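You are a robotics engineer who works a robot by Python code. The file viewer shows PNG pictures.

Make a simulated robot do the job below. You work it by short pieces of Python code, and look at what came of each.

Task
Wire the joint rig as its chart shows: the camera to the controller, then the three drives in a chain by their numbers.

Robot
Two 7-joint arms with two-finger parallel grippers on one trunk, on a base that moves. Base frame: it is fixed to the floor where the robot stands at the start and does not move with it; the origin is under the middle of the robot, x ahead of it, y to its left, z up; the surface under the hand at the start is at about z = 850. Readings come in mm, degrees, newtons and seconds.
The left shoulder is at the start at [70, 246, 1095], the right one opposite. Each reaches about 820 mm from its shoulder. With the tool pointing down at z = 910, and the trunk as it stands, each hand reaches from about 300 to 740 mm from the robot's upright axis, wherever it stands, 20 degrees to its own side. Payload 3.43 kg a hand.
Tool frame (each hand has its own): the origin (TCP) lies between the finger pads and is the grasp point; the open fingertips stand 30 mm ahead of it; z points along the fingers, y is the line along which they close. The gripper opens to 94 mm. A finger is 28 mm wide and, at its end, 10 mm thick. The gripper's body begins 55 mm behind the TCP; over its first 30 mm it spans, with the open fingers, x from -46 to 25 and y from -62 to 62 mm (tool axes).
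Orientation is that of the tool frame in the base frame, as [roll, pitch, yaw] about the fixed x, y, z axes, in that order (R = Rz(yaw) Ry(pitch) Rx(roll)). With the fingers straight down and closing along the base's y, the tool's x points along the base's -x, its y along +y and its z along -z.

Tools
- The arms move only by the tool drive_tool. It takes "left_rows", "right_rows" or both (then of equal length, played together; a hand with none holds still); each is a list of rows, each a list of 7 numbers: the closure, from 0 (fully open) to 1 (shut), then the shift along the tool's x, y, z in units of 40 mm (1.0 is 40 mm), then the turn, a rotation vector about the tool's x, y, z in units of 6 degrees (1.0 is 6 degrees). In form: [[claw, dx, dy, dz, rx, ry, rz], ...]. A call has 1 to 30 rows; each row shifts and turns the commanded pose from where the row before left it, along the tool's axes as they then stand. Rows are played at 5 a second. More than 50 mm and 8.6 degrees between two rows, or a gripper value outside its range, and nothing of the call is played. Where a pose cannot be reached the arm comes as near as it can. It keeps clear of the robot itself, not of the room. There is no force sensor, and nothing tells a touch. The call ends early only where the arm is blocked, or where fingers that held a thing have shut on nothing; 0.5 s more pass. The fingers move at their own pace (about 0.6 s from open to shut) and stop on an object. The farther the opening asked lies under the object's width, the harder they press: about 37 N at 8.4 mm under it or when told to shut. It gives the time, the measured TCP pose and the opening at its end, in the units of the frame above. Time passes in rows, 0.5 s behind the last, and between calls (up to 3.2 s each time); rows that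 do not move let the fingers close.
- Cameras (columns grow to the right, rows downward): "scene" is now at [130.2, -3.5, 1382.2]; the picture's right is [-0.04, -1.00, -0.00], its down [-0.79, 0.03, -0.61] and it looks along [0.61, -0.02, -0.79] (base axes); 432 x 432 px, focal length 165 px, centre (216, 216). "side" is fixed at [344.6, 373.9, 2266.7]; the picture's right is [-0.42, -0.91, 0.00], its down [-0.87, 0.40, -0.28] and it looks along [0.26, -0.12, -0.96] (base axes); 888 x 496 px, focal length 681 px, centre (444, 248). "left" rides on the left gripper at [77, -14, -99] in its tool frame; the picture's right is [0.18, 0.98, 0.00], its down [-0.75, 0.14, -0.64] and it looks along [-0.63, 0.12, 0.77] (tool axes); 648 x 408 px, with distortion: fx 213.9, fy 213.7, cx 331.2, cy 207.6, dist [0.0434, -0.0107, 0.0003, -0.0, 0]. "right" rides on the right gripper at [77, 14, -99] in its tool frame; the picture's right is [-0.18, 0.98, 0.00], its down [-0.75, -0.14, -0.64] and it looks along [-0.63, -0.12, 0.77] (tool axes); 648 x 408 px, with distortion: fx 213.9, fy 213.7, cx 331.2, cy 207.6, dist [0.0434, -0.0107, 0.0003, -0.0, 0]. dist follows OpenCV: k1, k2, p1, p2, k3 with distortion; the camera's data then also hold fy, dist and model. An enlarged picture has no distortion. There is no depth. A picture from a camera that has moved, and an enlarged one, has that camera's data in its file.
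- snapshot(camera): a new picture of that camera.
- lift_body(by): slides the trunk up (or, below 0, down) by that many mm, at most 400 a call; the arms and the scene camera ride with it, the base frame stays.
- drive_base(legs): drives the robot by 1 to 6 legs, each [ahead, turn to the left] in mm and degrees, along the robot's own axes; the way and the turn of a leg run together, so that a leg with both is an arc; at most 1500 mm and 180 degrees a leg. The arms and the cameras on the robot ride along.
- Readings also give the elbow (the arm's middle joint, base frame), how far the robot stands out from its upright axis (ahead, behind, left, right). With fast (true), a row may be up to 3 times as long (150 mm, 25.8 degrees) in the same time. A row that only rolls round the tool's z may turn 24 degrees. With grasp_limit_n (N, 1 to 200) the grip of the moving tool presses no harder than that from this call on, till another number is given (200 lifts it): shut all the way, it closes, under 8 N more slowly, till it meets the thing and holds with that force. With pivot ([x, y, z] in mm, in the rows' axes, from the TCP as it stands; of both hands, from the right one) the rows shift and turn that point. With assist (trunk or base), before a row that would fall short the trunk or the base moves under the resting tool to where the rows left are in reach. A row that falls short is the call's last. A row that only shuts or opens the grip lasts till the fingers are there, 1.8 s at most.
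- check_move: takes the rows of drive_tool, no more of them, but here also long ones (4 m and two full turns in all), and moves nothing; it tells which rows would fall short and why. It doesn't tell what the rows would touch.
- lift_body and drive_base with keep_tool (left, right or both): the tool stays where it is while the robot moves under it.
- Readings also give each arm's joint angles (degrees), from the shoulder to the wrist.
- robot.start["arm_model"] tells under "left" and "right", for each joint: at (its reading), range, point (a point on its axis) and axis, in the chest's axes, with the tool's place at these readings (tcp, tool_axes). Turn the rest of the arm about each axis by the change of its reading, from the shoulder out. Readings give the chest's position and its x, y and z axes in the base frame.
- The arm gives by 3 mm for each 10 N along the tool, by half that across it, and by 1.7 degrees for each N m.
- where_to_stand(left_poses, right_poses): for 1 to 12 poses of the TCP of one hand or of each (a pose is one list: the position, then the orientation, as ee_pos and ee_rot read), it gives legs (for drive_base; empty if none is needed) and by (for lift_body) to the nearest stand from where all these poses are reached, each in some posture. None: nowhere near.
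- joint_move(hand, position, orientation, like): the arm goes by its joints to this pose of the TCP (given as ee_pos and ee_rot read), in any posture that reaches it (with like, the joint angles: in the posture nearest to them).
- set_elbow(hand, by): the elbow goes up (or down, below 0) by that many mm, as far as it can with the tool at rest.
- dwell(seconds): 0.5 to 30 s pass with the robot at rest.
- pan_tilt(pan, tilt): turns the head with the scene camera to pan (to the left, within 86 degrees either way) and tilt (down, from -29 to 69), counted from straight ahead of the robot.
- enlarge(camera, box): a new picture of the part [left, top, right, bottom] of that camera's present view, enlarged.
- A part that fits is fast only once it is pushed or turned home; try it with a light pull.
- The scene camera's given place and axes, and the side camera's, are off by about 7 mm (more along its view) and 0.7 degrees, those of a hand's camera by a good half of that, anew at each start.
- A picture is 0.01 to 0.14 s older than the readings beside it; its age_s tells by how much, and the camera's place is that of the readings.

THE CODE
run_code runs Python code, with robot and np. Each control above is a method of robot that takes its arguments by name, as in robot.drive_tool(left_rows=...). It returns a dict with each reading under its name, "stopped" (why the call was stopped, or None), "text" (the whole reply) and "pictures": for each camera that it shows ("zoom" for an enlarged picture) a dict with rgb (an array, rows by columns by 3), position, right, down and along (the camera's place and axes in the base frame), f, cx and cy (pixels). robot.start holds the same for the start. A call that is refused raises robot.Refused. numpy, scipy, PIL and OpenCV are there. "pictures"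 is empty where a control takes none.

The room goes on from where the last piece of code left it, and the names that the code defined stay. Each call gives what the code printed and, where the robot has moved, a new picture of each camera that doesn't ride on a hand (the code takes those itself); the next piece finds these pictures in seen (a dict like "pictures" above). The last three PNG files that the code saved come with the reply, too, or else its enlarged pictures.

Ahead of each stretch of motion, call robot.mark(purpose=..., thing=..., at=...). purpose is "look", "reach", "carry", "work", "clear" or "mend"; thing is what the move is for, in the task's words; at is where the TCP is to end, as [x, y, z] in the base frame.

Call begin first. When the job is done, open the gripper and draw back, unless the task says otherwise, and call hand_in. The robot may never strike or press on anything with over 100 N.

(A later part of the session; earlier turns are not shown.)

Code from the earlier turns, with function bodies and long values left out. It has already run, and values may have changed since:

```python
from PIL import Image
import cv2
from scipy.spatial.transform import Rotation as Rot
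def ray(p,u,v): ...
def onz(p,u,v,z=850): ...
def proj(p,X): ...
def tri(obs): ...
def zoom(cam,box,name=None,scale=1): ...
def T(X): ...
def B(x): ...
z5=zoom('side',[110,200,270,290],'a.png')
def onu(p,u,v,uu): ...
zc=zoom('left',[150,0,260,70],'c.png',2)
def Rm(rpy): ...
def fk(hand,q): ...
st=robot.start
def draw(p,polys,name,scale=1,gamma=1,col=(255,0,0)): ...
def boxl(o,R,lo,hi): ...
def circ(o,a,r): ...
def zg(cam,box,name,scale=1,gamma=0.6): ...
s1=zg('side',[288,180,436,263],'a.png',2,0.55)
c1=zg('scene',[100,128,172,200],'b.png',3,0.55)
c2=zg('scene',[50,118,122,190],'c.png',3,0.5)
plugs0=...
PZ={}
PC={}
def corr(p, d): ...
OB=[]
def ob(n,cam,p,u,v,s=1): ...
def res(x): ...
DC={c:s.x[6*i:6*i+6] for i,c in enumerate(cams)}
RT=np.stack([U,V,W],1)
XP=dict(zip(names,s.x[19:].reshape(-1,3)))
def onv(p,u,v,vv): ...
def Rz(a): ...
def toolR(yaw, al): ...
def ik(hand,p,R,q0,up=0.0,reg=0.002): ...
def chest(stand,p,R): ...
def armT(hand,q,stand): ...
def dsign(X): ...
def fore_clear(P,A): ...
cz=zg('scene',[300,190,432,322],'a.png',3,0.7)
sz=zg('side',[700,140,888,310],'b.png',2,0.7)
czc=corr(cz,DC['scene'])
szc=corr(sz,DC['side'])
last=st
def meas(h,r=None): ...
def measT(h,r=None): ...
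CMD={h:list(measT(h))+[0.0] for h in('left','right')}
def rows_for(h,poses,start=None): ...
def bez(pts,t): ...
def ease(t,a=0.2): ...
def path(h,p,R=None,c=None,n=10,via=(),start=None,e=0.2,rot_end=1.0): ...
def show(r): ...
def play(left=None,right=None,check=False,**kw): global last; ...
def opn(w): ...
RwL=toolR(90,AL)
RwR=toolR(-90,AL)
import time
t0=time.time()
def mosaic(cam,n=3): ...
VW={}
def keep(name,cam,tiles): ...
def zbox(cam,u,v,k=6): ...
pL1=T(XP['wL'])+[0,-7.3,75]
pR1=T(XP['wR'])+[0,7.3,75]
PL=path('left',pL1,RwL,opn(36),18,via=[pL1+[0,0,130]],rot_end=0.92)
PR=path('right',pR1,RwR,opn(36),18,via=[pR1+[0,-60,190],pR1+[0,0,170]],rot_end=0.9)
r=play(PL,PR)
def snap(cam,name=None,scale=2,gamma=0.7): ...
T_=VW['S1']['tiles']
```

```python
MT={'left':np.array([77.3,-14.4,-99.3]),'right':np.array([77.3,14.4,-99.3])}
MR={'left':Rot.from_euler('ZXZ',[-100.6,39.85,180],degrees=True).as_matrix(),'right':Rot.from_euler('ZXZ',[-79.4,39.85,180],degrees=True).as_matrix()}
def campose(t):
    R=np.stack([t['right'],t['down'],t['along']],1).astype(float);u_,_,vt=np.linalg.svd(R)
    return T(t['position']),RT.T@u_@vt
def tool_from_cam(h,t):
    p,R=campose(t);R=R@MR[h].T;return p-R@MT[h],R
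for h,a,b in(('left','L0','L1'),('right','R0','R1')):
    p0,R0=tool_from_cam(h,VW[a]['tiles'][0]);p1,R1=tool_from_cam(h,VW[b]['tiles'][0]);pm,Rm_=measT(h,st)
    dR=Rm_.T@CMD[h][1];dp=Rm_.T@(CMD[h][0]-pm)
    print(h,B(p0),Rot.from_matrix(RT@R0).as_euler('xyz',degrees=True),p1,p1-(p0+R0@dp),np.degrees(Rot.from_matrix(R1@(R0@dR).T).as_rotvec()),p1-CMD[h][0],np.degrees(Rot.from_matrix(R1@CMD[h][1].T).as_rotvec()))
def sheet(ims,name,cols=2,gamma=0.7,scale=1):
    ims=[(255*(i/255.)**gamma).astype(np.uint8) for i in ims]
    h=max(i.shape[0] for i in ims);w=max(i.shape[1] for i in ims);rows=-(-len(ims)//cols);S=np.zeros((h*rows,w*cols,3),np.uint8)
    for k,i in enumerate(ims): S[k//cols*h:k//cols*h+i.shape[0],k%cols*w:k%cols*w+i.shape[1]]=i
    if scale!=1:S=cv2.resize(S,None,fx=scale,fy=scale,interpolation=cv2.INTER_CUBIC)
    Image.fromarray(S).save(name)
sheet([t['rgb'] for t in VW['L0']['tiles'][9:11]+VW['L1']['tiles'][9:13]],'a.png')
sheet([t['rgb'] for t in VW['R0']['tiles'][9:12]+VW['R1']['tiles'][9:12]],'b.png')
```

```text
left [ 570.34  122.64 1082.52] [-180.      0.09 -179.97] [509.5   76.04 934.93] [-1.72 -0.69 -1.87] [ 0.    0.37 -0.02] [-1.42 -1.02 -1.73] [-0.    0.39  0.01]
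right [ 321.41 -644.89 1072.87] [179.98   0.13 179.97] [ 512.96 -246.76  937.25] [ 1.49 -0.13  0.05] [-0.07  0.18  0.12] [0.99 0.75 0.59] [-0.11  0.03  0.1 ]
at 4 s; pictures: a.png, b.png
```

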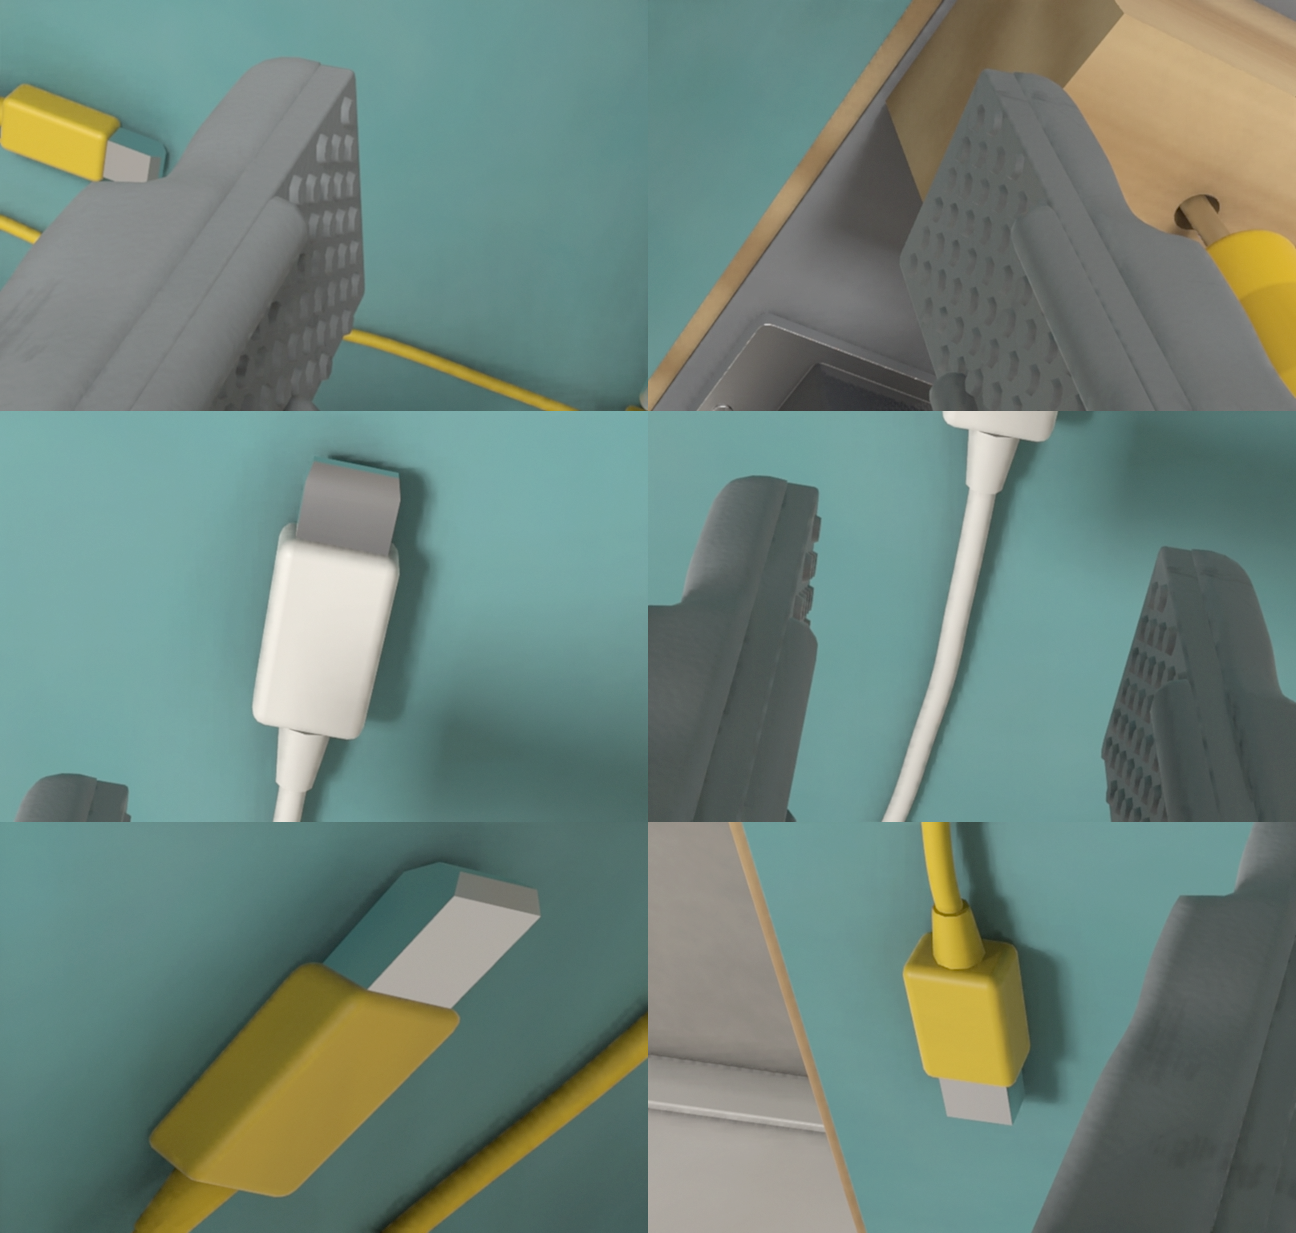

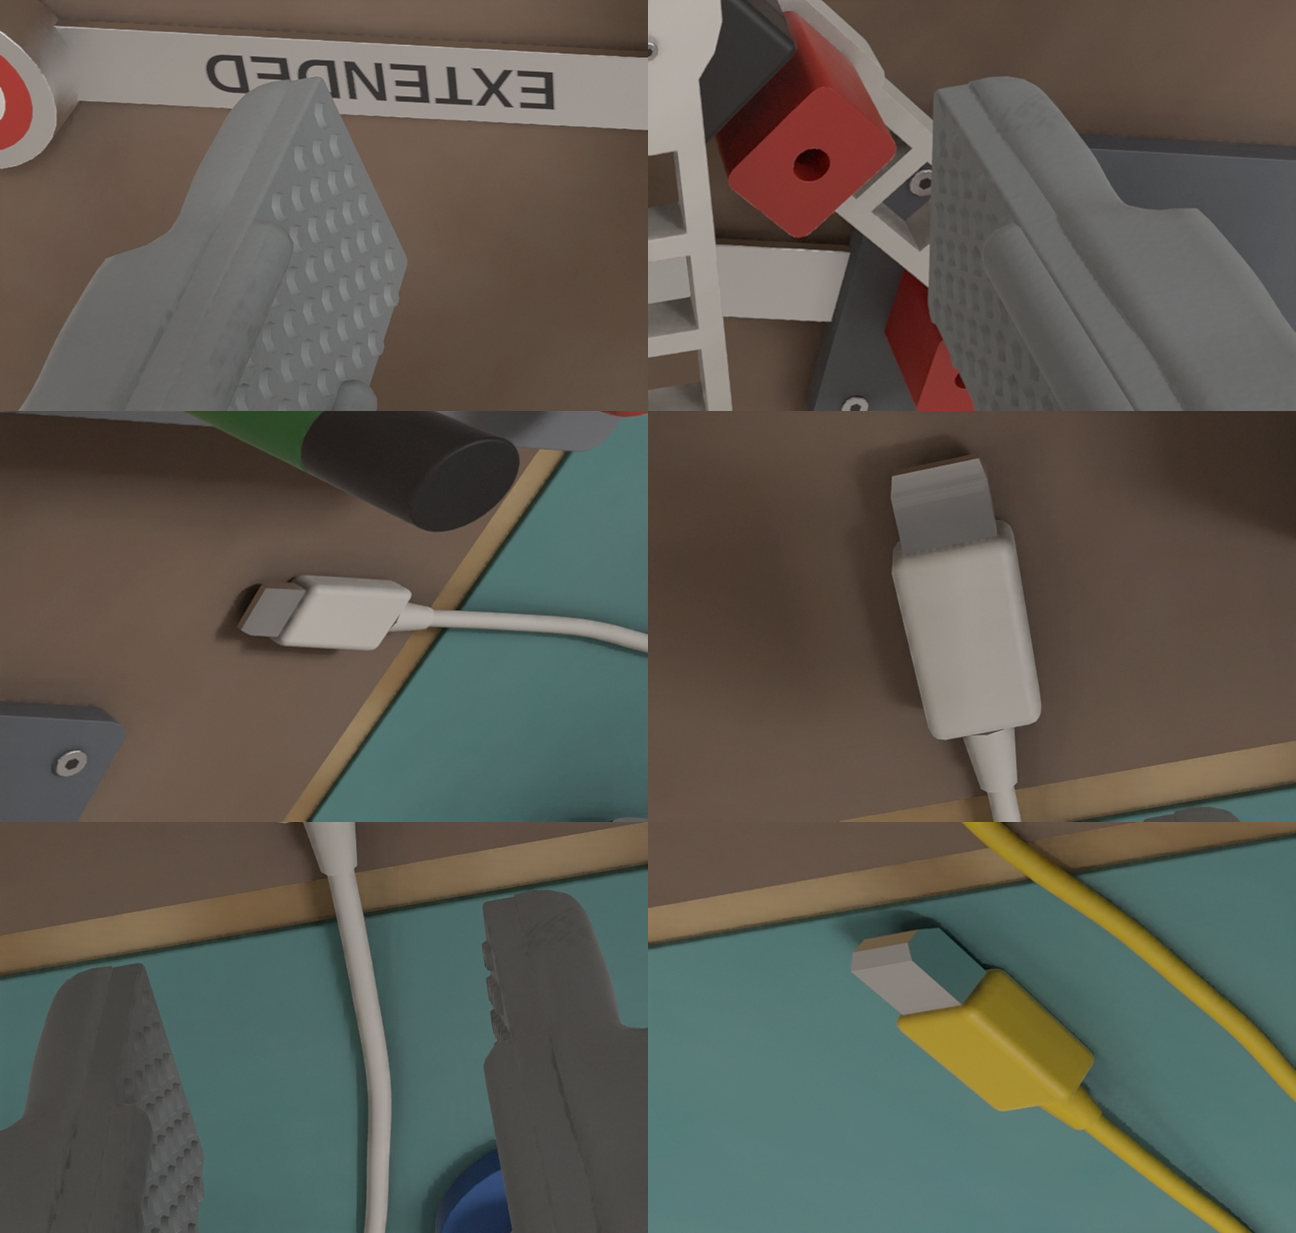

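```python
lib=r'''
from scipy.spatial import ConvexHull
PAR={};PRI={};GR={};_used=None
def par(n,val=None,sig=None):
    if n not in PAR:
        PAR[n]=np.array(val,float).copy();PRI[n]=(np.array(val,float).copy(),np.ones(len(PAR[n]))*np.array(sig,float))
    if _used is not None:_used.add(n)
    return PAR[n]
def rv(d): return cv2.Rodrigues(np.radians(np.array(d,float)))[0]
STATE={};STAND=[(-1,0,np.zeros(3))]
def stand_of(t): return [s for s in STAND if s[0]<=t][-1]
def base_fix(t,p,R):
    _,k,c=stand_of(t)
    if k==0: return p,R
    d=par('base%d'%k,np.zeros(6),[5,5,.3,.05,.05,.5]);Q=rv(d[3:]);return c+Q@(p-c)+d[:3],Q@R
def tool_nom(h,r):
    key=(r['time'],h)
    if key not in STATE: STATE[key]=[measT(h,r),None]
    a,b=STATE[key]
    if b is None: return a
    return a[0]*(1-WC)+b[0]*WC,b[1]
WC=0.5
def toolpose(h,r):
    p,R=tool_nom(h,r);d=par('e_%s_%s'%(h,r['time']),np.zeros(6),[.5,.5,.5,.1,.1,.1])
    return base_fix(r['time'],p+d[:3],rv(d[3:])@R)
def keep(name,cam,tiles):
    VW[name]=dict(cam=cam,tiles=tiles,r={k:v for k,v in last.items() if k not in('pictures','arm_model')});reg(name)
def reg(name):
    v=VW[name];v['pose']=campose(v['tiles'][0])
    if v['cam'] in MT: STATE[(v['r']['time'],v['cam'])]=[measT(v['cam'],v['r']),tool_from_cam(v['cam'],v['tiles'][0])]
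def vpose(name):
    v=VW[name];c=v['cam']
    d=par('m_'+c,np.zeros(6),np.array([4,4,8,.4,.4,.4])*(0.55 if c in MT else 1))
    if c in MT:
        p,R=toolpose(c,v['r']);p,R=p+R@MT[c],R@MR[c]
    elif c=='scene':
        p,R=v['pose'];e=par('e_scene_%s'%v['r']['time'],np.zeros(6),[.4,.4,.4,.07,.07,.07]);p,R=base_fix(v['r']['time'],p+e[:3],rv(e[3:])@R)
    else: p,R=v['pose']
    return p+R@d[:3],R@rv(d[3:])
def tocam(view,X):
    o,R=vpose(view);return (np.array(X,float)-o)@R
def tpx(t,Xc): return np.stack([t['cx']+t['f']*Xc[...,0]/Xc[...,2],t['cy']+t['f']*Xc[...,1]/Xc[...,2]],-1)-0.5
def virt(view,X,size,px=500,up=None,py=None):
    # virtual pinhole picture round X, size mm wide
    o,R=vpose(view);c=(np.array(X,float)-o)@R;dist=np.linalg.norm(c);z=c/dist;py=py or px
    dn=np.array([0,1.,0]) if up is None else -np.array(up,float)@R
    x=np.cross(dn,z);x/=np.linalg.norm(x);Q=np.stack([x,np.cross(z,x),z],1);f=px*dist/size
    g=np.stack(np.meshgrid((np.arange(px)-(px-1)/2)/f,(np.arange(py)-(py-1)/2)/f),-1);D=np.concatenate([g,np.ones((py,px,1))],-1)@Q.T
    im=np.zeros((py,px,3),np.uint8);ok=np.zeros((py,px),bool)
    for t in sorted(VW[view]['tiles'],key=lambda t:t['f']):
        uv=tpx(t,D);H,Wd=t['rgb'].shape[:2];m=(D[...,2]>0)&(uv[...,0]>1)&(uv[...,0]<Wd-2)&(uv[...,1]>1)&(uv[...,1]<H-2)
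        if m.any(): im[m]=cv2.remap(t['rgb'],uv[...,0].astype('f4'),uv[...,1].astype('f4'),cv2.INTER_CUBIC)[m];ok|=m
    return dict(view=view,rgb=im,ok=ok,Q=Q,f=f,cx=px/2,cy=py/2,mm=size/px)
def vproj(vi,X): return tpx(vi,tocam(vi['view'],X)@vi['Q'])
def vray(vi,uv):
    uv=np.array(uv,float);d=np.stack([(uv[...,0]+.5-vi['cx'])/vi['f'],(uv[...,1]+.5-vi['cy'])/vi['f'],np.ones(uv.shape[:-1])],-1)
    d=d@vi['Q'].T if 'Q' in vi else d
    return d/np.linalg.norm(d,axis=-1,keepdims=True)
def wray(vi,uv):
    o,R=vpose(vi['view']);return o,R@vray(vi,uv)
def hit(vi,uv,ax,val):
    o,d=wray(vi,uv);return o+d*(val-o[ax])/d[ax]
def addpt(key,view,t,uv,fun,sig=0.2):
    d=vray(t,uv);a=np.cross(d,[0,1,0.]);a/=np.linalg.norm(a);b=np.cross(d,a)
    GR[(key,view)]=dict(view=view,fun=lambda v:np.array(fun(v)).reshape(1,3),I=np.zeros(2,int),J=np.zeros(2,int),t=np.zeros(2),rad=np.zeros(2),N=np.array([a,b]),sig=np.ones(2)*sig)
def gres(g,raw=False):
    Vx=g['fun'](g['view']);X=Vx[g['I']]*(1-g['t'][:,None])+Vx[g['J']]*g['t'][:,None]
    r=(tocam(g['view'],X)*g['N']).sum(1)+g['rad']
    return r if raw else r/g['sig']
def solve(keys=None,free=None,it=6,verbose=False):
    global _used,COV
    gs=[g for k,g in GR.items() if keys is None or keys(k)]
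    for g in gs: _used=set();gres(g);g['dep']=[n for n in _used if free is None or free(n)]
    _used=None
    ns=sorted(set(n for g in gs for n in g['dep']));off={};k=0
    for n in ns: off[n]=k;k+=len(PAR[n])
    for _ in range(it):
        H=np.zeros((k,k));b=np.zeros(k)
        for n in ns:
            i=np.arange(len(PAR[n]))+off[n];w=1/PRI[n][1]**2;H[i,i]+=w;b[i]+=w*(PAR[n]-PRI[n][0])
        for g in gs:
            if not g['dep']: continue
            r=gres(g);Jc=[];idx=[]
            for n in g['dep']:
                for i in range(len(PAR[n])):
                    PAR[n][i]+=1e-4;Jc.append((gres(g)-r)/1e-4);PAR[n][i]-=1e-4;idx.append(off[n]+i)
            Jm=np.array(Jc).T;sc=max(g.get('rob',2.0),2.5*np.median(np.abs(r)));w=1/(1+(r/sc)**2);idx=np.array(idx)
            H[np.ix_(idx,idx)]+=Jm.T@(Jm*w[:,None]);b[idx]+=Jm.T@(w*r)
        dx=-np.linalg.solve(H,b)
        for n in ns: PAR[n]+=dx[off[n]:off[n]+len(PAR[n])]
        if np.abs(dx).max()<5e-3: break
    C=np.sqrt(np.diag(np.linalg.inv(H)));COV={n:C[off[n]:off[n]+len(PAR[n])] for n in ns}
def search(vi,uv,nrm,rng,half=3,minq=1.2):
    if 'F' not in vi: vi['F']=cv2.GaussianBlur((255*(vi['rgb']/255.)**vi.get('gam',0.9)).astype('f4'),(0,0),1.0)
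    s=np.arange(-rng-1,rng+1.01,0.5);tg=np.array([-nrm[1],nrm[0]]);k=np.arange(-half,half+1)
    P=uv+s[:,None,None]*nrm+k[None,:,None]*tg;H,Wd=vi['ok'].shape
    if P.min()<1 or P[...,0].max()>Wd-2 or P[...,1].max()>H-2 or not vi['ok'][P[...,1].astype(int),P[...,0].astype(int)].all(): return None
    pr=cv2.remap(vi['F'],P[...,0].astype('f4'),P[...,1].astype('f4'),cv2.INTER_LINEAR).mean(1)
    g=np.linalg.norm(pr[2:]-pr[:-2],axis=1);s=s[1:-1]
    pk=[i for i in range(1,len(g)-1) if g[i]>=g[i-1] and g[i]>=g[i+1] and g[i]>minq]
    if not pk: return None
    i=max(pk,key=lambda i:g[i]*np.exp(-0.5*(s[i]/rng)**2))
    return s[i]+0.25*(g[i-1]-g[i+1])/(g[i-1]-2*g[i]+g[i+1]-1e-9)
def hullmask(vi,X,grow):
    m=np.zeros(vi['ok'].shape,np.uint8);Xc=tocam(vi['view'],X)@vi['Q']
    if (Xc[:,2]<5).any(): Xc[:,2]=np.maximum(Xc[:,2],5)
    uv=np.clip(tpx(vi,Xc),-2e4,2e4);h=cv2.convexHull(np.round(uv).astype(np.int32));cv2.fillConvexPoly(m,h,1)
    if grow>0: cv2.polylines(m,[h],True,1,max(1,int(2*grow/vi['mm'])))
    return m>0
def fit_edges(key,vi,fun,edges,rng,step=1.2,sig=0.12,minq=1.2,neff=12):
    # edges: (i,j,radius,centre uv or None,mask or None)
    Vx=fun(vi['view']);uv=vproj(vi,Vx);Xc=tocam(vi['view'],Vx);rows=[];vi.setdefault('dots',[])
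    H,Wd=vi['ok'].shape
    for i,j,rad,cen,mask in edges:
        d=uv[j]-uv[i];L=np.linalg.norm(d)
        if L*vi['mm']<0.4 or Xc[i,2]<5 or Xc[j,2]<5: continue
        tg=d/L;n=np.array([tg[1],-tg[0]])
        if cen is not None and n@(uv[i]-cen)<0:n=-n
        m=min(200,max(1,int(L*vi['mm']/step)))
        for t in (np.arange(m)+.5)/m:
            X=Xc[i]*(1-t)+Xc[j]*t;p=tpx(vi,X@vi['Q'])+n*rad*vi['f']/np.linalg.norm(X)
            if not(2<p[0]<Wd-3 and 2<p[1]<H-3) or (mask is not None and mask[int(p[1]),int(p[0])]): continue
            s=search(vi,p,n,max(2,rng/vi['mm']),half=int(np.clip(min(step,L*vi['mm'])/vi['mm']/2,1,8)),minq=minq)
            if s is None: continue
            q=p+s*n;N=np.cross(vray(vi,q-5*tg),vray(vi,q+5*tg));N/=np.linalg.norm(N)
            if N@vray(vi,q+5*n)<0:N=-N
            rows.append((i,j,t,rad,N));vi['dots'].append(q)
    if len(rows)<3: GR.pop((key,vi['view']),None);return 0
    k=max(1,np.sqrt(len(rows)/neff))
    GR[(key,vi['view'])]=dict(view=vi['view'],fun=fun,I=np.array([r[0] for r in rows]),J=np.array([r[1] for r in rows]),t=np.array([r[2] for r in rows]),rad=np.array([r[3] for r in rows]),N=np.array([r[4] for r in rows]),sig=np.ones(len(rows))*sig*k,rob=1.5/k)
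    return len(rows)
RB=1.5
SQ=np.array([[1,1],[1,-1],[-1,-1],[-1,1.]])
def plug_local(kind):
    L,Wd,H,tl,tw,thk,cl,cw,ch=par('dim_'+kind,dict(w=[24,16,10,10,12,4.5,2.5,1.2,1.2],y=[24,16,13,12,11,9,2,1.2,1.2])[kind],1.0)
    rect=lambda x,a,b:np.c_[np.ones(4)*x,SQ*[a,b]]
    return np.vstack([rect(-L+RB,Wd/2-RB,H/2-RB),rect(-RB,Wd/2-RB,H/2-RB),rect(0,tw/2,thk/2),rect(tl-cl,tw/2,thk/2),rect(tl,tw/2-cw,thk/2-ch),rect(-L,4.3,4.3),rect(-L-12,3,3)])
def plug_table_pose(n):
    u,v,yaw=par('pl_'+n);H=par('dim_'+n[0])[2]
    return np.array([u,v,par('ztab',[852],2)[0]+H/2]),rv([0,0,yaw])
def plugfun_table(n):
    def f(view):
        Lc=plug_local(n[0]);p,R=plug_table_pose(n);return Lc@R.T+p
    return f
def boxv(lo,hi): return np.array([[x,y,z] for x in(lo[0],hi[0]) for y in(lo[1],hi[1]) for z in(lo[2],hi[2])],float)
def finger_boxes(h,r):
    p,R=toolpose(h,r);w=r[h+'_gripper_width']/2
    return [boxv((-14,s*w,-55),(14,s*(w+t),z))@R.T+p for s in(1,-1) for t,z in((11,30),(17,5))]
def fit_plug(key,view,fun,rng,occ=(),sig=None,use=(0,1)):
    Vx=fun(view);vi=virt(view,Vx[4:8].mean(0)*.7+Vx[:4].mean(0)*.3,48,400);uv=vproj(vi,Vx)
    o=vpose(view)[0];ax=Vx[4:8].mean(0)-Vx[:4].mean(0);front=(o-Vx[8:12].mean(0))@ax>0
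    mo=np.zeros(vi['ok'].shape,bool)
    for X in occ: mo|=hullmask(vi,X,0.8)
    mb=hullmask(vi,Vx[:8],RB+0.6);mt=hullmask(vi,Vx[8:20],0.6);mc=hullmask(vi,Vx[20:],0.8);E=[]
    for k,(idx,rad,mask) in enumerate(((np.arange(8),RB,mo|mt|mc),(np.arange(8,20),0,mo if front else mo|mb))):
        if k not in use: continue
        hv=idx[ConvexHull(uv[idx]).vertices];c=uv[idx].mean(0)
        E+=[(a,b,rad,c,mask) for a,b in zip(hv,np.roll(hv,-1))]
    res=np.linalg.norm(o-Vx[0])/{'side':4088,'scene':990}.get(VW[view]['cam'],1283)
    fit_edges(key,vi,fun,E,rng,sig=sig or max(0.07,0.4*res),minq=0.6);vi['fun']=fun
    return vi
def overlay(vi,polys=(),txt='',dots=True):
    im=vi['rgb'].copy()
    for P in polys:
        uv=np.clip(vproj(vi,np.array(P,float).reshape(-1,3)),-5e3,5e3)
        if len(uv)==1: cv2.circle(im,tuple(np.round(uv[0]*16).astype(int)),64,(255,0,0),1,cv2.LINE_AA,4)
        else: cv2.polylines(im,[np.round(uv*16).astype(np.int32)],False,(255,0,0),1,cv2.LINE_AA,4)
    if dots:
        for q in vi.get('dots',[]): cv2.circle(im,tuple(np.round(q*16).astype(int)),20,(0,0,255),-1,cv2.LINE_AA,4)
    cv2.putText(im,txt,(4,16),0,0.5,(255,255,255),1);return im
def plug_polys(Vx): return [Vx[[a,a+1,a+2,a+3,a]] for a in(0,4,8,12,16)]+[Vx[[a,a+4]] for a in range(4)]+[Vx[[a,a+4,a+8]] for a in range(8,12)]
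def report(f=None):
    for k,g in GR.items():
        if f is None or f(k): r=gres(g,True);print(k,len(r),'%.2f'%np.median(np.abs(r)),end=' | ')
    print()
'''
open('lib1.py','w').write(lib);exec(lib)
for n in VW: reg(n)
for c in DC: par('m_'+c,np.zeros(6),np.array([4,4,8,.4,.4,.4])*(0.55 if c in MT else 1));PAR['m_'+c][:]=DC[c]
plug_local('w');plug_local('y')
for n in plugs0:
    x=T(XP[n]);s_=1 if n[-1]=='L' else -1;par('pl_'+n,[x[0],x[1]+12*s_,90*s_],[10,10,5])
def freept(n,X0):
    par('p_'+n,X0,30);return lambda v:par('p_'+n)
v0={'side':'S0','scene':'C0','left':'L0'}
for n,c,p,u,v in OB:
    if n not in plugs0: addpt(n,v0[c],p,(u-.5,v-.5),freept(n,T(XP[n])),0.6 if n[:2] in('d1','d3','ps') or n in('d2in','d2out') else 1.2)
def padfun(h,sx,sy):
    def f(view):
        r=VW[view]['r'];p,R=toolpose(h,r);a=par('pad',[13.7,1,30],[.3,1,.3]);return p+R@[sx*a[0],sy*(r[h+'_gripper_width']/2+a[1]),a[2]]
    return f
for view,ti,sx,sy,uv in [('L0',9,1,-1,(355,68)),('L0',9,-1,-1,(365,297)),('L0',10,1,1,(339,70)),('L0',10,-1,1,(253,261)),('L1',10,1,-1,(171,76)),('L1',10,1,1,(514,135)),('L1',10,-1,1,(453,341)),('R0',9,1,-1,(321,77)),('R0',9,-1,-1,(407,262)),('R0',10,1,1,(286,88)),('R0',10,-1,1,(281,312)),('R1',10,1,-1,(143,142)),('R1',10,-1,-1,(204,340)),('R1',10,1,1,(484,78))]:
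    addpt('pad%d%d'%(sx,sy),view,VW[view]['tiles'][ti],uv,padfun(VW[view]['cam'],sx,sy),0.2)
for n,a,b in [('pen',(1043,497),(1521,700)),('redblk',(1155,449),(1634,511)),('screw',(328,377),(1011,542)),('screw2',(290,221),(950,353))]:
    X,e=tri([(czc,a[0]/3,a[1]/3),(szc,b[0]/2,b[1]/2)]);f=freept(n,T(X));addpt(n,'C0',cz,(np.array(a)+.5)/3-.5,f,.5);addpt(n,'S0',sz,(np.array(b)+.5)/2-.5,f,.5)
t=VW['R0']['tiles'];addpt('pen','R0',t[11],(465,74),freept('pen',0),.3);addpt('redblk','R0',t[10],(163,164),freept('redblk',0),.3);addpt('screw','R0',t[11],(71,352),freept('screw',0),.3)
solve();report()
for n in PAR:
    if n[:2] in('m_','pa'):print(n,PAR[n])
pairs=[('wL',v) for v in('L0','L1','C0','S0')]+[('wR',v) for v in('R0','R1','C0','C1','S0')]+[('y2L',v) for v in('L1','S1','C0')]+[('y3R',v) for v in('L1','S0','C0')]+[('y1R',v) for v in('R1','S0','C0')]+[('y3L',v) for v in('L0','S0','C0')]+[('y1L',v) for v in('L0','S0','C0')]
ims=[]
for n,v in pairs:
    vi=fit_plug(n,v,plugfun_table(n),1.5);ims.append(overlay(vi,plug_polys(vi['fun'](v)),n+v))
sheet(ims,'a.png',6,scale=0.75)
```

```text
('d1s0', 'S0') 2 0.13 | ('d1s0', 'C0') 2 0.14 | ('d1s1', 'S0') 2 0.15 | ('d1s1', 'C0') 2 0.15 | ('d1s2', 'S0') 2 0.03 | ('d1s2', 'C0') 2 0.03 | ('d1s3', 'S0') 2 0.03 | ('d1s3', 'C0') 2 0.03 | ('d1s4', 'S0') 2 0.10 | ('d1s4', 'C0') 2 0.11 | ('d1s5', 'S0') 2 0.14 | ('d1s5', 'C0') 2 0.15 | ('pscrew', 'S0') 2 0.37 | ('pscrew', 'C0') 2 0.08 | ('d2in', 'S0') 2 0.00 | ('d2in', 'C0') 2 0.00 | ('d1in', 'S0') 2 0.06 | ('d1in', 'C0') 2 0.07 | ('d2out', 'S0') 2 0.04 | ('d2out', 'C0') 2 0.11 | ('d2TFL', 'S0') 2 0.41 | ('d2TFL', 'C0') 2 0.42 | ('d2TBR', 'S0') 2 0.12 | ('d2TBR', 'C0') 2 0.12 | ('d2BFR', 'S0') 2 0.01 | ('d2BFR', 'C0') 2 0.00 | ('pscrew', 'L0') 2 0.49 | ('d2out', 'L0') 2 0.06 | ('bTFR', 'L0') 2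 1.40 | ('bTFR', 'C0') 2 0.53 | ('bTFR', 'S0') 2 1.98 | ('bTBR', 'C0') 2 0.15 | ('bTBR', 'S0') 2 0.15 | ('bTFL', 'C0') 2 0.40 | ('bTFL', 'S0') 2 0.37 | ('yel', 'C0') 2 0.13 | ('yel', 'S0') 2 0.12 | ('red', 'C0') 2 0.04 | ('red', 'S0') 2 0.04 | ('chartBL', 'S0') 2 0.76 | ('chartBL', 'C0') 2 0.78 | ('riser', 'S0') 2 0.56 | ('riser', 'C0') 2 0.59 | ('d3s5', 'S0') 2 0.00 | ('d3s5', 'C0') 2 0.00 | ('d3s4', 'S0') 2 0.09 | ('d3s4', 'C0') 2 0.09 | ('d3s0', 'S0') 2 0.04 | ('d3s0', 'C0') 2 0.04 | ('d3s1', 'S0') 2 0.03 | ('d3s1', 'C0') 2 0.03 | ('d3s2', 'S0') 2 0.02 | ('d3s2', 'C0') 2 0.02 | ('signTR', 'S0') 2 0.24 | ('signTR', 'C0') 2 0.25 | ('bus', 'S0') 2 0.20 | ('bus', 'C0') 2 0.22 | ('usb', 'S0') 2 0.04 | ('usb', 'C0') 2 0.05 | ('finFR', 'S0') 2 0.49 | ('finFR', 'C0') 2 0.52 | ('signFR', 'C0') 2 0.23 | ('signFR', 'S0') 2 0.21 | ('signBR', 'C0') 2 0.08 | ('signBR', 'S0') 2 0.07 | ('pad1-1', 'L0') 2 0.11 | ('pad-1-1', 'L0') 2 0.08 | ('pad11', 'L0') 2 0.07 | ('pad-11', 'L0') 2 0.28 | ('pad1-1', 'L1') 2 0.12 | ('pad11', 'L1') 2 0.05 | ('pad-11', 'L1') 2 0.31 | ('pad1-1', 'R0') 2 0.16 | ('pad-1-1', 'R0') 2 0.21 | ('pad11', 'R0') 2 0.21 | ('pad-11', 'R0') 2 0.03 | ('pad1-1', 'R1') 2 0.21 | ('pad-1-1', 'R1') 2 0.21 | ('pad11', 'R1') 2 0.14 | ('pen', 'C0') 2 0.05 | ('pen', 'S0') 2 0.07 | ('redblk', 'C0') 2 0.20 | ('redblk', 'S0') 2 0.11 | ('screw', 'C0') 2 0.15 | ('screw', 'S0') 2 0.07 | ('screw2', 'C0') 2 0.03 | ('screw2', 'S0') 2 0.04 | ('pen', 'R0') 2 0.01 | ('redblk', 'R0') 2 0.05 | ('screw', 'R0') 2 0.05 | 
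m_side [-2.74 -0.6  -5.15 -0.12  0.41  0.14]
m_scene [ 1.49  3.43 18.03  0.05 -0.82 -0.01]
m_left [ 2.41  0.31  2.53 -0.11 -0.16  0.1 ]
pad [13.92  0.63 29.9 ]
m_right [-1.57 -4.29  2.64  0.3  -0.04  0.29]
at 4 s; pictures: a.png
```

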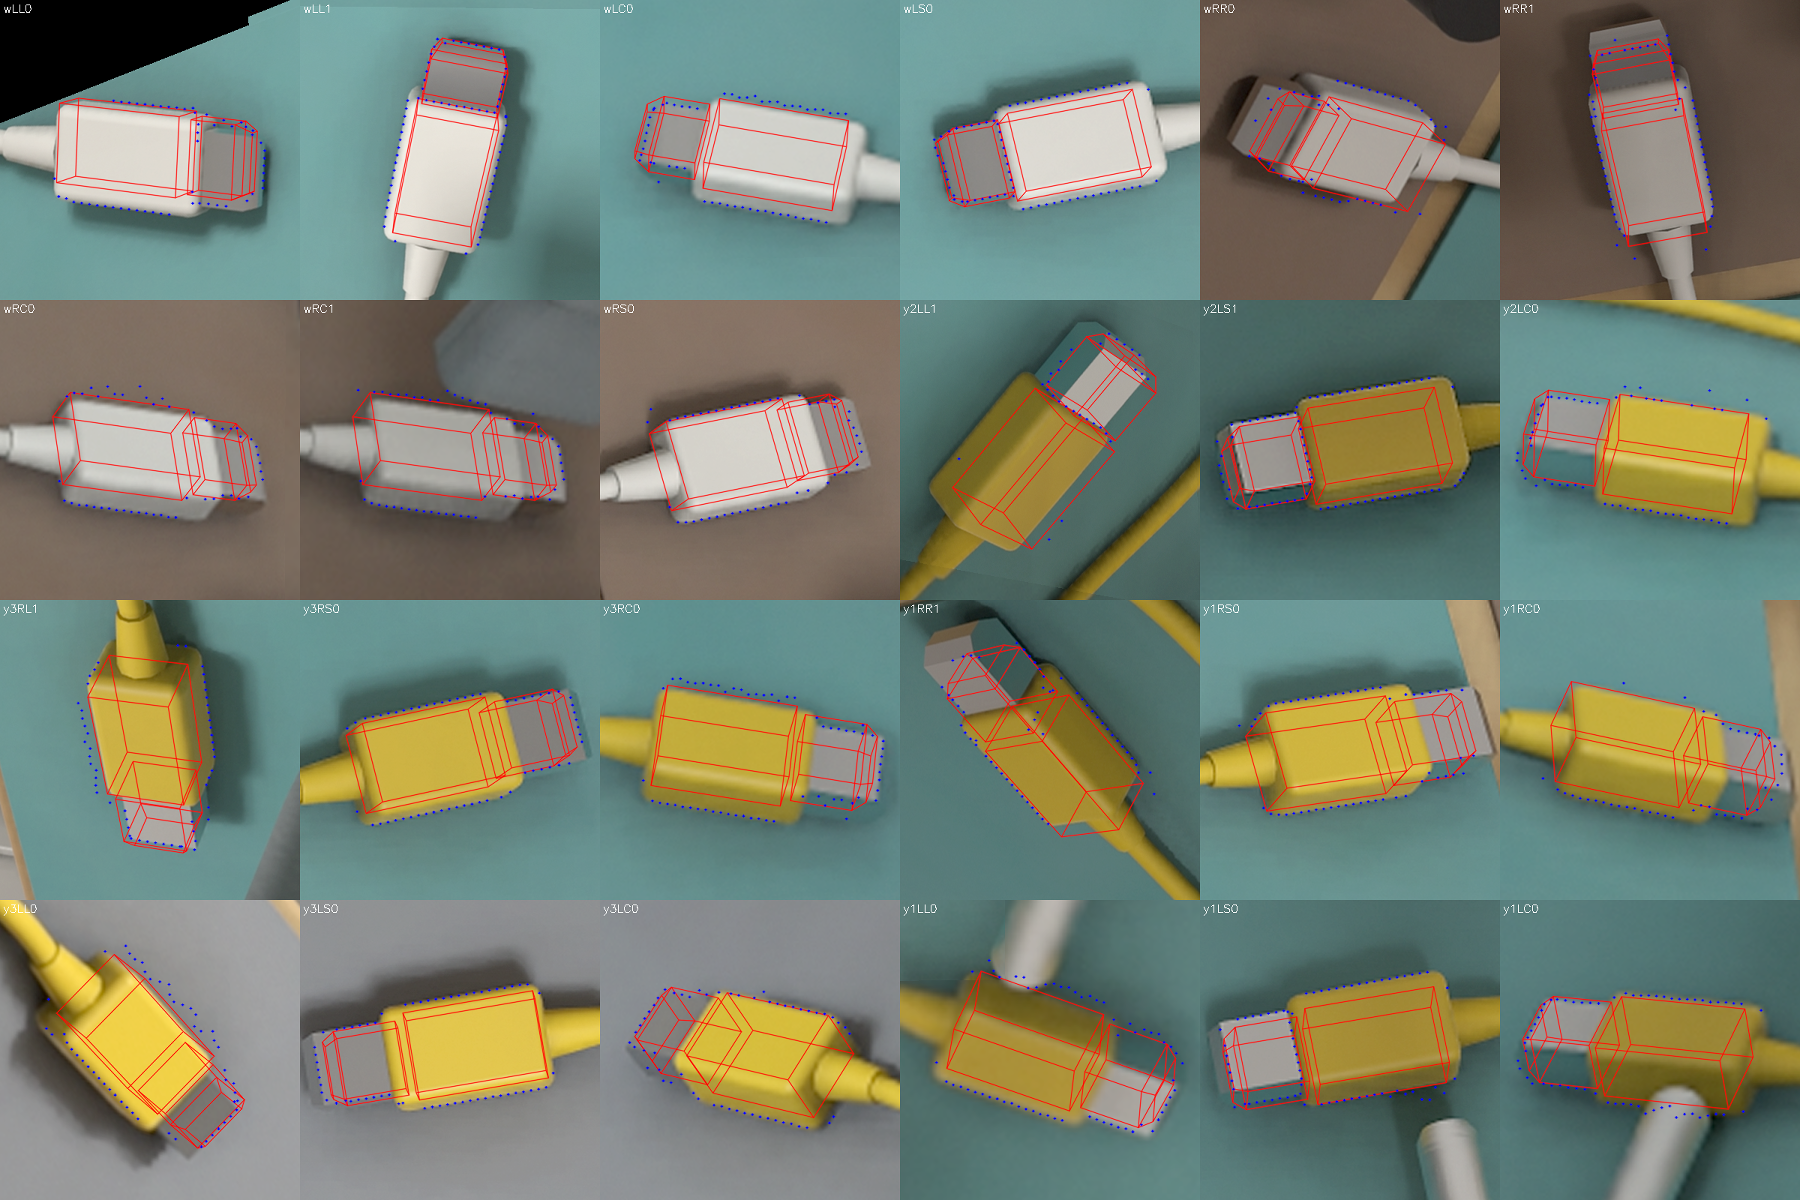

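```python
lib=lib.replace("((np.arange(8),RB,mo|mt|mc),","((np.arange(8),RB,mo|mc|(mt if front else mo)),").replace("rect(-L,4.3,4.3),rect(-L-12,3,3)","rect(-L,3.6,3.0),rect(-L-12,2.5,2.5)").replace("mc=hullmask(vi,Vx[20:],0.8)","mc=hullmask(vi,Vx[20:],0.4)")
def redefine(src,names):
    import ast
    for nd in ast.parse(src).body:
        if isinstance(nd,ast.FunctionDef) and nd.name in names: exec(ast.get_source_segment(src,nd),globals())
redefine(lib,['fit_plug','plug_local'])
for k in list(GR):
    if k[0] in plugs0: del GR[k]
for k in 'wy': PAR['dim_'+k][0]=26;PRI['dim_'+k][0][0]=26
def topc(n):
    def f(v):
        p,R=plug_table_pose(n);d=par('dim_'+n[0]);return p+R@[-d[0]/2,0,d[2]/2-0.5]
    return f
for n,c,p,u,v in OB:
    if n in plugs0: addpt('c'+n,v0[c],p,(u-.5,v-.5),topc(n),0.6)
addpt('cwL','L1',VW['L1']['tiles'][9],(323,650-411),topc('wL'),.6);addpt('cwR','R1',VW['R1']['tiles'][9],(970-648,647-411),topc('wR'),.6);addpt('cwR','R0',VW['R0']['tiles'][11],(343,618-411),topc('wR'),.6)
addpt('cy2L','L1',VW['L1']['tiles'][11],(318,1102-822),topc('y2L'),.6);addpt('cy3R','L1',VW['L1']['tiles'][12],(960-648,1033-822),topc('y3R'),.6);addpt('cy1R','R1',VW['R1']['tiles'][11],(985-648,1061-822),topc('y1R'),.6)
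solve()
t0=time.time()
for rng in (1.2,0.8,0.5,0.4):
    vis=[fit_plug(n,v,plugfun_table(n),rng) for n,v in pairs]
    solve(it=3)
    for k in list(GR):
        if k[0][0]=='c' and k[0][1:] in plugs0: GR[k]['sig']*=1.5
print(time.time()-t0)
sheet([overlay(vi,plug_polys(vi['fun'](v)),n+v) for vi,(n,v) in zip(vis,pairs)],'a.png',6,scale=0.75)
for n in PAR:
    if n[:2]!='p_':print(n,PAR[n],'+-',COV.get(n))
```

```text
9.852636098861694
m_side [-3.36  0.1  -3.48 -0.09  0.43  0.15] +- [1.88 1.91 1.97 0.07 0.08 0.05]
m_scene [ 1.64  3.22 19.14  0.02 -0.84 -0.01] +- [0.76 0.7  0.92 0.07 0.07 0.08]
m_left [ 2.52  0.97  1.87  0.09 -0.19  0.17] +- [0.23 0.32 0.51 0.09 0.08 0.07]
dim_w [25.54 15.98  8.37  9.67 12.    4.91  2.21  0.73  2.23] +- [0.11 0.05 0.17 0.13 0.07 0.28 0.3  0.2  0.35]
dim_y [25.83 15.96 11.36 11.64 11.73  8.15  1.03  0.07  0.62] +- [0.07 0.05 0.08 0.09 0.09 0.13 0.39 0.11 0.15]
pl_y1L [710.45 309.66  90.61] +- [0.55 0.52 0.22]
pl_y1R [ 715.56 -206.78  -89.49] +- [0.44 0.45 0.23]
pl_y2L [677.04 125.89  89.89] +- [0.42 0.39 0.18]
pl_y2R [ 676.49 -390.28  -90.07] +- [2.07 1.78 4.97]
pl_wL [511.54  96.28  89.96] +- [0.32 0.34 0.13]
pl_wR [ 511.57 -270.2   -89.85] +- [0.36 0.43 0.14]
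pl_y3L [422.72 499.72  89.75] +- [0.57 0.7  0.18]
pl_y3R [421.28 -16.77 -90.19] +- [0.32 0.33 0.15]
e_scene_0.0 [ 0.01 -0.03 -0.05  0.02  0.    0.01] +- [0.39 0.38 0.39 0.06 0.06 0.06]
e_left_0.0 [-0.36 -0.3   0.26 -0.02  0.01 -0.03] +- [0.39 0.42 0.34 0.08 0.08 0.06]
pad [13.95  0.72 29.86] +- [0.08 0.12 0.29]
e_left_4.0 [ 0.48  0.12  0.64  0.01 -0.03 -0.04] +- [0.31 0.4  0.31 0.09 0.07 0.07]
e_right_0.0 [ 0.04  0.03 -0.07 -0.01 -0.   -0.03] +- [0.44 0.46 0.46 0.09 0.09 0.08]
m_right [-1.9  -4.2   2.53  0.32  0.07  0.33] +- [0.28 0.38 0.52 0.12 0.1  0.07]
e_right_4.0 [-0.21  0.14 -0.59 -0.02  0.03  0.08] +- [0.34 0.43 0.39 0.09 0.08 0.08]
ztab [850.01] +- [0.51]
e_scene_4.0 [-0.    0.02 -0.01  0.    0.    0.  ] +- [0.39 0.39 0.39 0.06 0.06 0.06]
at 4 s; pictures: a.png
```

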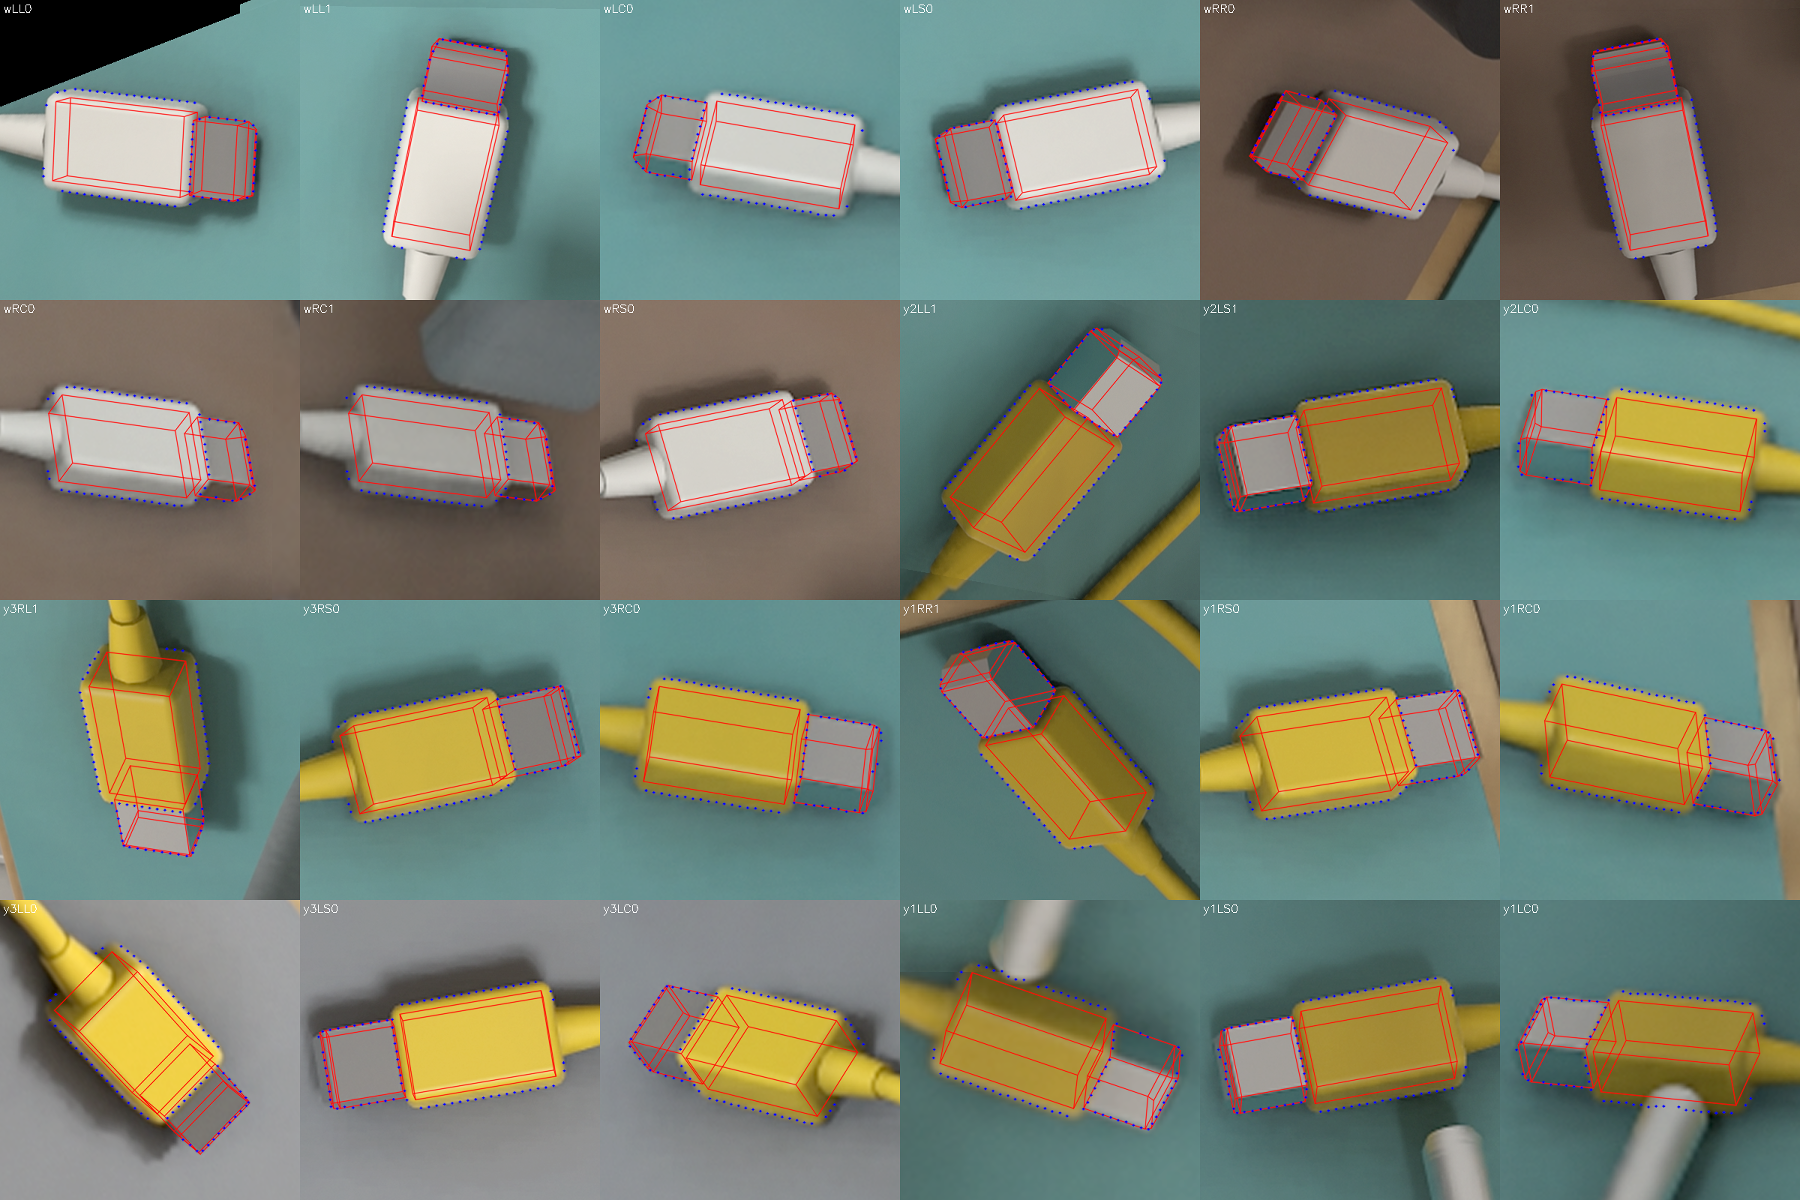

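```python
def aim(h,p,R,rot=True):
    # command that puts the true tool at p,R, given the present offset
    pa,Ra=toolpose(h,last);return np.array(p)-(pa-CMD[h][0]),(CMD[h][1]@Ra.T@R if rot else R)
def grasp_pose(n,al,g,clear=1.0):
    p,R=plug_table_pose(n);Rt=toolR(PAR['pl_'+n][2],al);a=np.radians(al)
    z=PAR['ztab'][0]+clear+30*np.cos(a)+14*abs(np.sin(a));G=p-g*R[:,0]
    return G-Rt[:,2]*(z-G[2])/np.cos(a),Rt
gl=aim('left',*grasp_pose('wL',6,22));gr=aim('right',*grasp_pose('wR',6,22));print(gl[0],gr[0])
robot.mark(purpose='reach',thing='white lead, both plugs',at=B(gl[0]).tolist())
r=play(path('left',*gl,opn(28),6),path('right',*gr,opn(28),6))
def handview(name,h,extra=()):
    keep(name,h,mosaic(h)+[zbox(h,330,150)]+[zbox(h,*e) for e in extra])
def zat(cam,X,k=6):
    p=zoom(cam,[0,0,*{'left':(648,408),'right':(648,408),'scene':(432,432),'side':(888,496)}[cam]]) if False else robot.snapshot(camera=cam)['pictures'][cam]
    return [zbox(cam,*proj(corr(p,PAR['m_'+cam]),B(x)),k) for x in np.array(X,float).reshape(-1,3)]
handview('L2','left',[(610,160),(205,220)]);handview('R2','right',[(120,245)])
keep('C2','scene',zat('scene',[plug_table_pose(n)[0] for n in('wL','wR')]))
pairs2=[('wL','L2','left'),('wR','R2','right'),('wL','C2','left'),('wR','C2','right'),('y2L','L2','left'),('y3R','L2','left'),('y1R','R2','right')]
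for rng in (1.2,0.6,0.4):
    vis=[fit_plug(n,v,plugfun_table(n),rng,finger_boxes(h,last)) for n,v,h in pairs2];solve(it=3)
def padpolys(h,r):
    p,R=toolpose(h,r);a=PAR['pad'];w=r[h+'_gripper_width']/2+a[1]
    return [np.array([[a[0],s*w,10],[a[0],s*w,a[2]],[-a[0],s*w,a[2]],[-a[0],s*w,10]])@R.T+p for s in(1,-1)]
sheet([overlay(vi,plug_polys(vi['fun'](v))+padpolys(h,last),n+v) for vi,(n,v,h) in zip(vis,pairs2)],'a.png',4)
for n in PAR:
    if n[:2] in('m_','e_','zt','di'):print(n,PAR[n],'+-',COV.get(n))
for h,n in(('left','wL'),('right','wR')):
    p,R=toolpose(h,last);q,Q=plug_table_pose(n);print(h,p,p-CMD[h][0],STATE[(last['time'],h)][1][0]-CMD[h][0],'plug in tool',R.T@(q-p),np.degrees(Rot.from_matrix(R@toolR(PAR['pl_'+n][2],6).T).as_rotvec()))
```

```text
[512.7   78.29 882.82] [ 511.05 -251.93  883.04]
t 5.6 stopped None chest [  -0.09    1.94 1095.2 ] base [1.0, -4.0, 0.1]
  left [511.99  77.13 884.6 ] err [-0.7  -1.16  1.78] rot [0.11 0.16 0.03] w 28.2 q [122.  -7.  43.  76. -16. -65. -37.] elb [ 267.  269. 1225.]
  right [ 511.21 -252.98  881.7 ] err [ 0.16 -1.05 -1.34] rot [-0.23  0.17  0.33] w 27.8 q [ 146.   -3.  -27.  115.   49.  -48. -114.] elb [ 310. -173. 1320.]
m_side [-3.5  -0.48 -3.3  -0.11  0.45  0.18] +- [1.84 1.87 1.89 0.07 0.07 0.05]
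m_scene [ 1.46  3.18 18.79  0.01 -0.82  0.03] +- [0.71 0.67 0.87 0.07 0.07 0.06]
m_left [ 2.61  0.99  1.9   0.11 -0.24  0.2 ] +- [0.2  0.31 0.48 0.09 0.07 0.06]
dim_w [25.58 16.    8.38  9.82 12.02  4.99  2.23  0.77  2.67] +- [0.1  0.04 0.16 0.06 0.06 0.22 0.2  0.15 0.13]
dim_y [25.82 15.88 11.58 11.74 11.73  8.14  1.04  0.09  0.72] +- [0.06 0.05 0.06 0.08 0.08 0.09 0.17 0.1  0.13]
e_scene_0.0 [ 0.14 -0.12 -0.22 -0.    0.    0.01] +- [0.36 0.37 0.35 0.05 0.05 0.05]
e_left_0.0 [-0.35 -0.46  0.34 -0.03  0.01 -0.01] +- [0.36 0.4  0.31 0.07 0.07 0.06]
e_left_4.0 [ 0.41 -0.17  0.7  -0.01 -0.02 -0.03] +- [0.26 0.32 0.26 0.08 0.06 0.06]
e_right_0.0 [-0.04 -0.05 -0.16 -0.03 -0.02 -0.04] +- [0.42 0.45 0.46 0.08 0.09 0.08]
m_right [-1.91 -4.01  2.47  0.39  0.07  0.32] +- [0.24 0.35 0.48 0.11 0.08 0.06]
e_right_4.0 [-0.51 -0.21 -0.56 -0.03  0.03  0.09] +- [0.27 0.34 0.33 0.09 0.07 0.06]
ztab [849.93] +- [0.44]
e_scene_4.0 [-0.01 -0.    0.   -0.    0.    0.  ] +- [0.38 0.38 0.39 0.05 0.05 0.06]
e_left_5.6 [-0.22  0.39 -0.43  0.02 -0.01 -0.06] +- [0.25 0.31 0.26 0.08 0.06 0.06]
e_right_5.6 [ 0.65  0.49  0.34 -0.02  0.01  0.  ] +- [0.27 0.34 0.32 0.09 0.07 0.06]
e_scene_5.6 [-0.12  0.11  0.16  0.02  0.   -0.  ] +- [0.36 0.37 0.36 0.05 0.05 0.05]
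left [511.77  77.13 883.56] [-0.92 -1.16  0.74] [-0.71 -1.93  0.55] plug in tool [21.75 -0.35 27.33] [ 0.07 -0.08  0.05]
right [ 511.66 -251.93  882.65] [ 0.61 -0.   -0.39] [-0.23  0.07 -0.12] plug in tool [21.5   0.4  26.45] [-0.08  0.04  0.01]
at 6 s; pictures: scene, side, a.png
```

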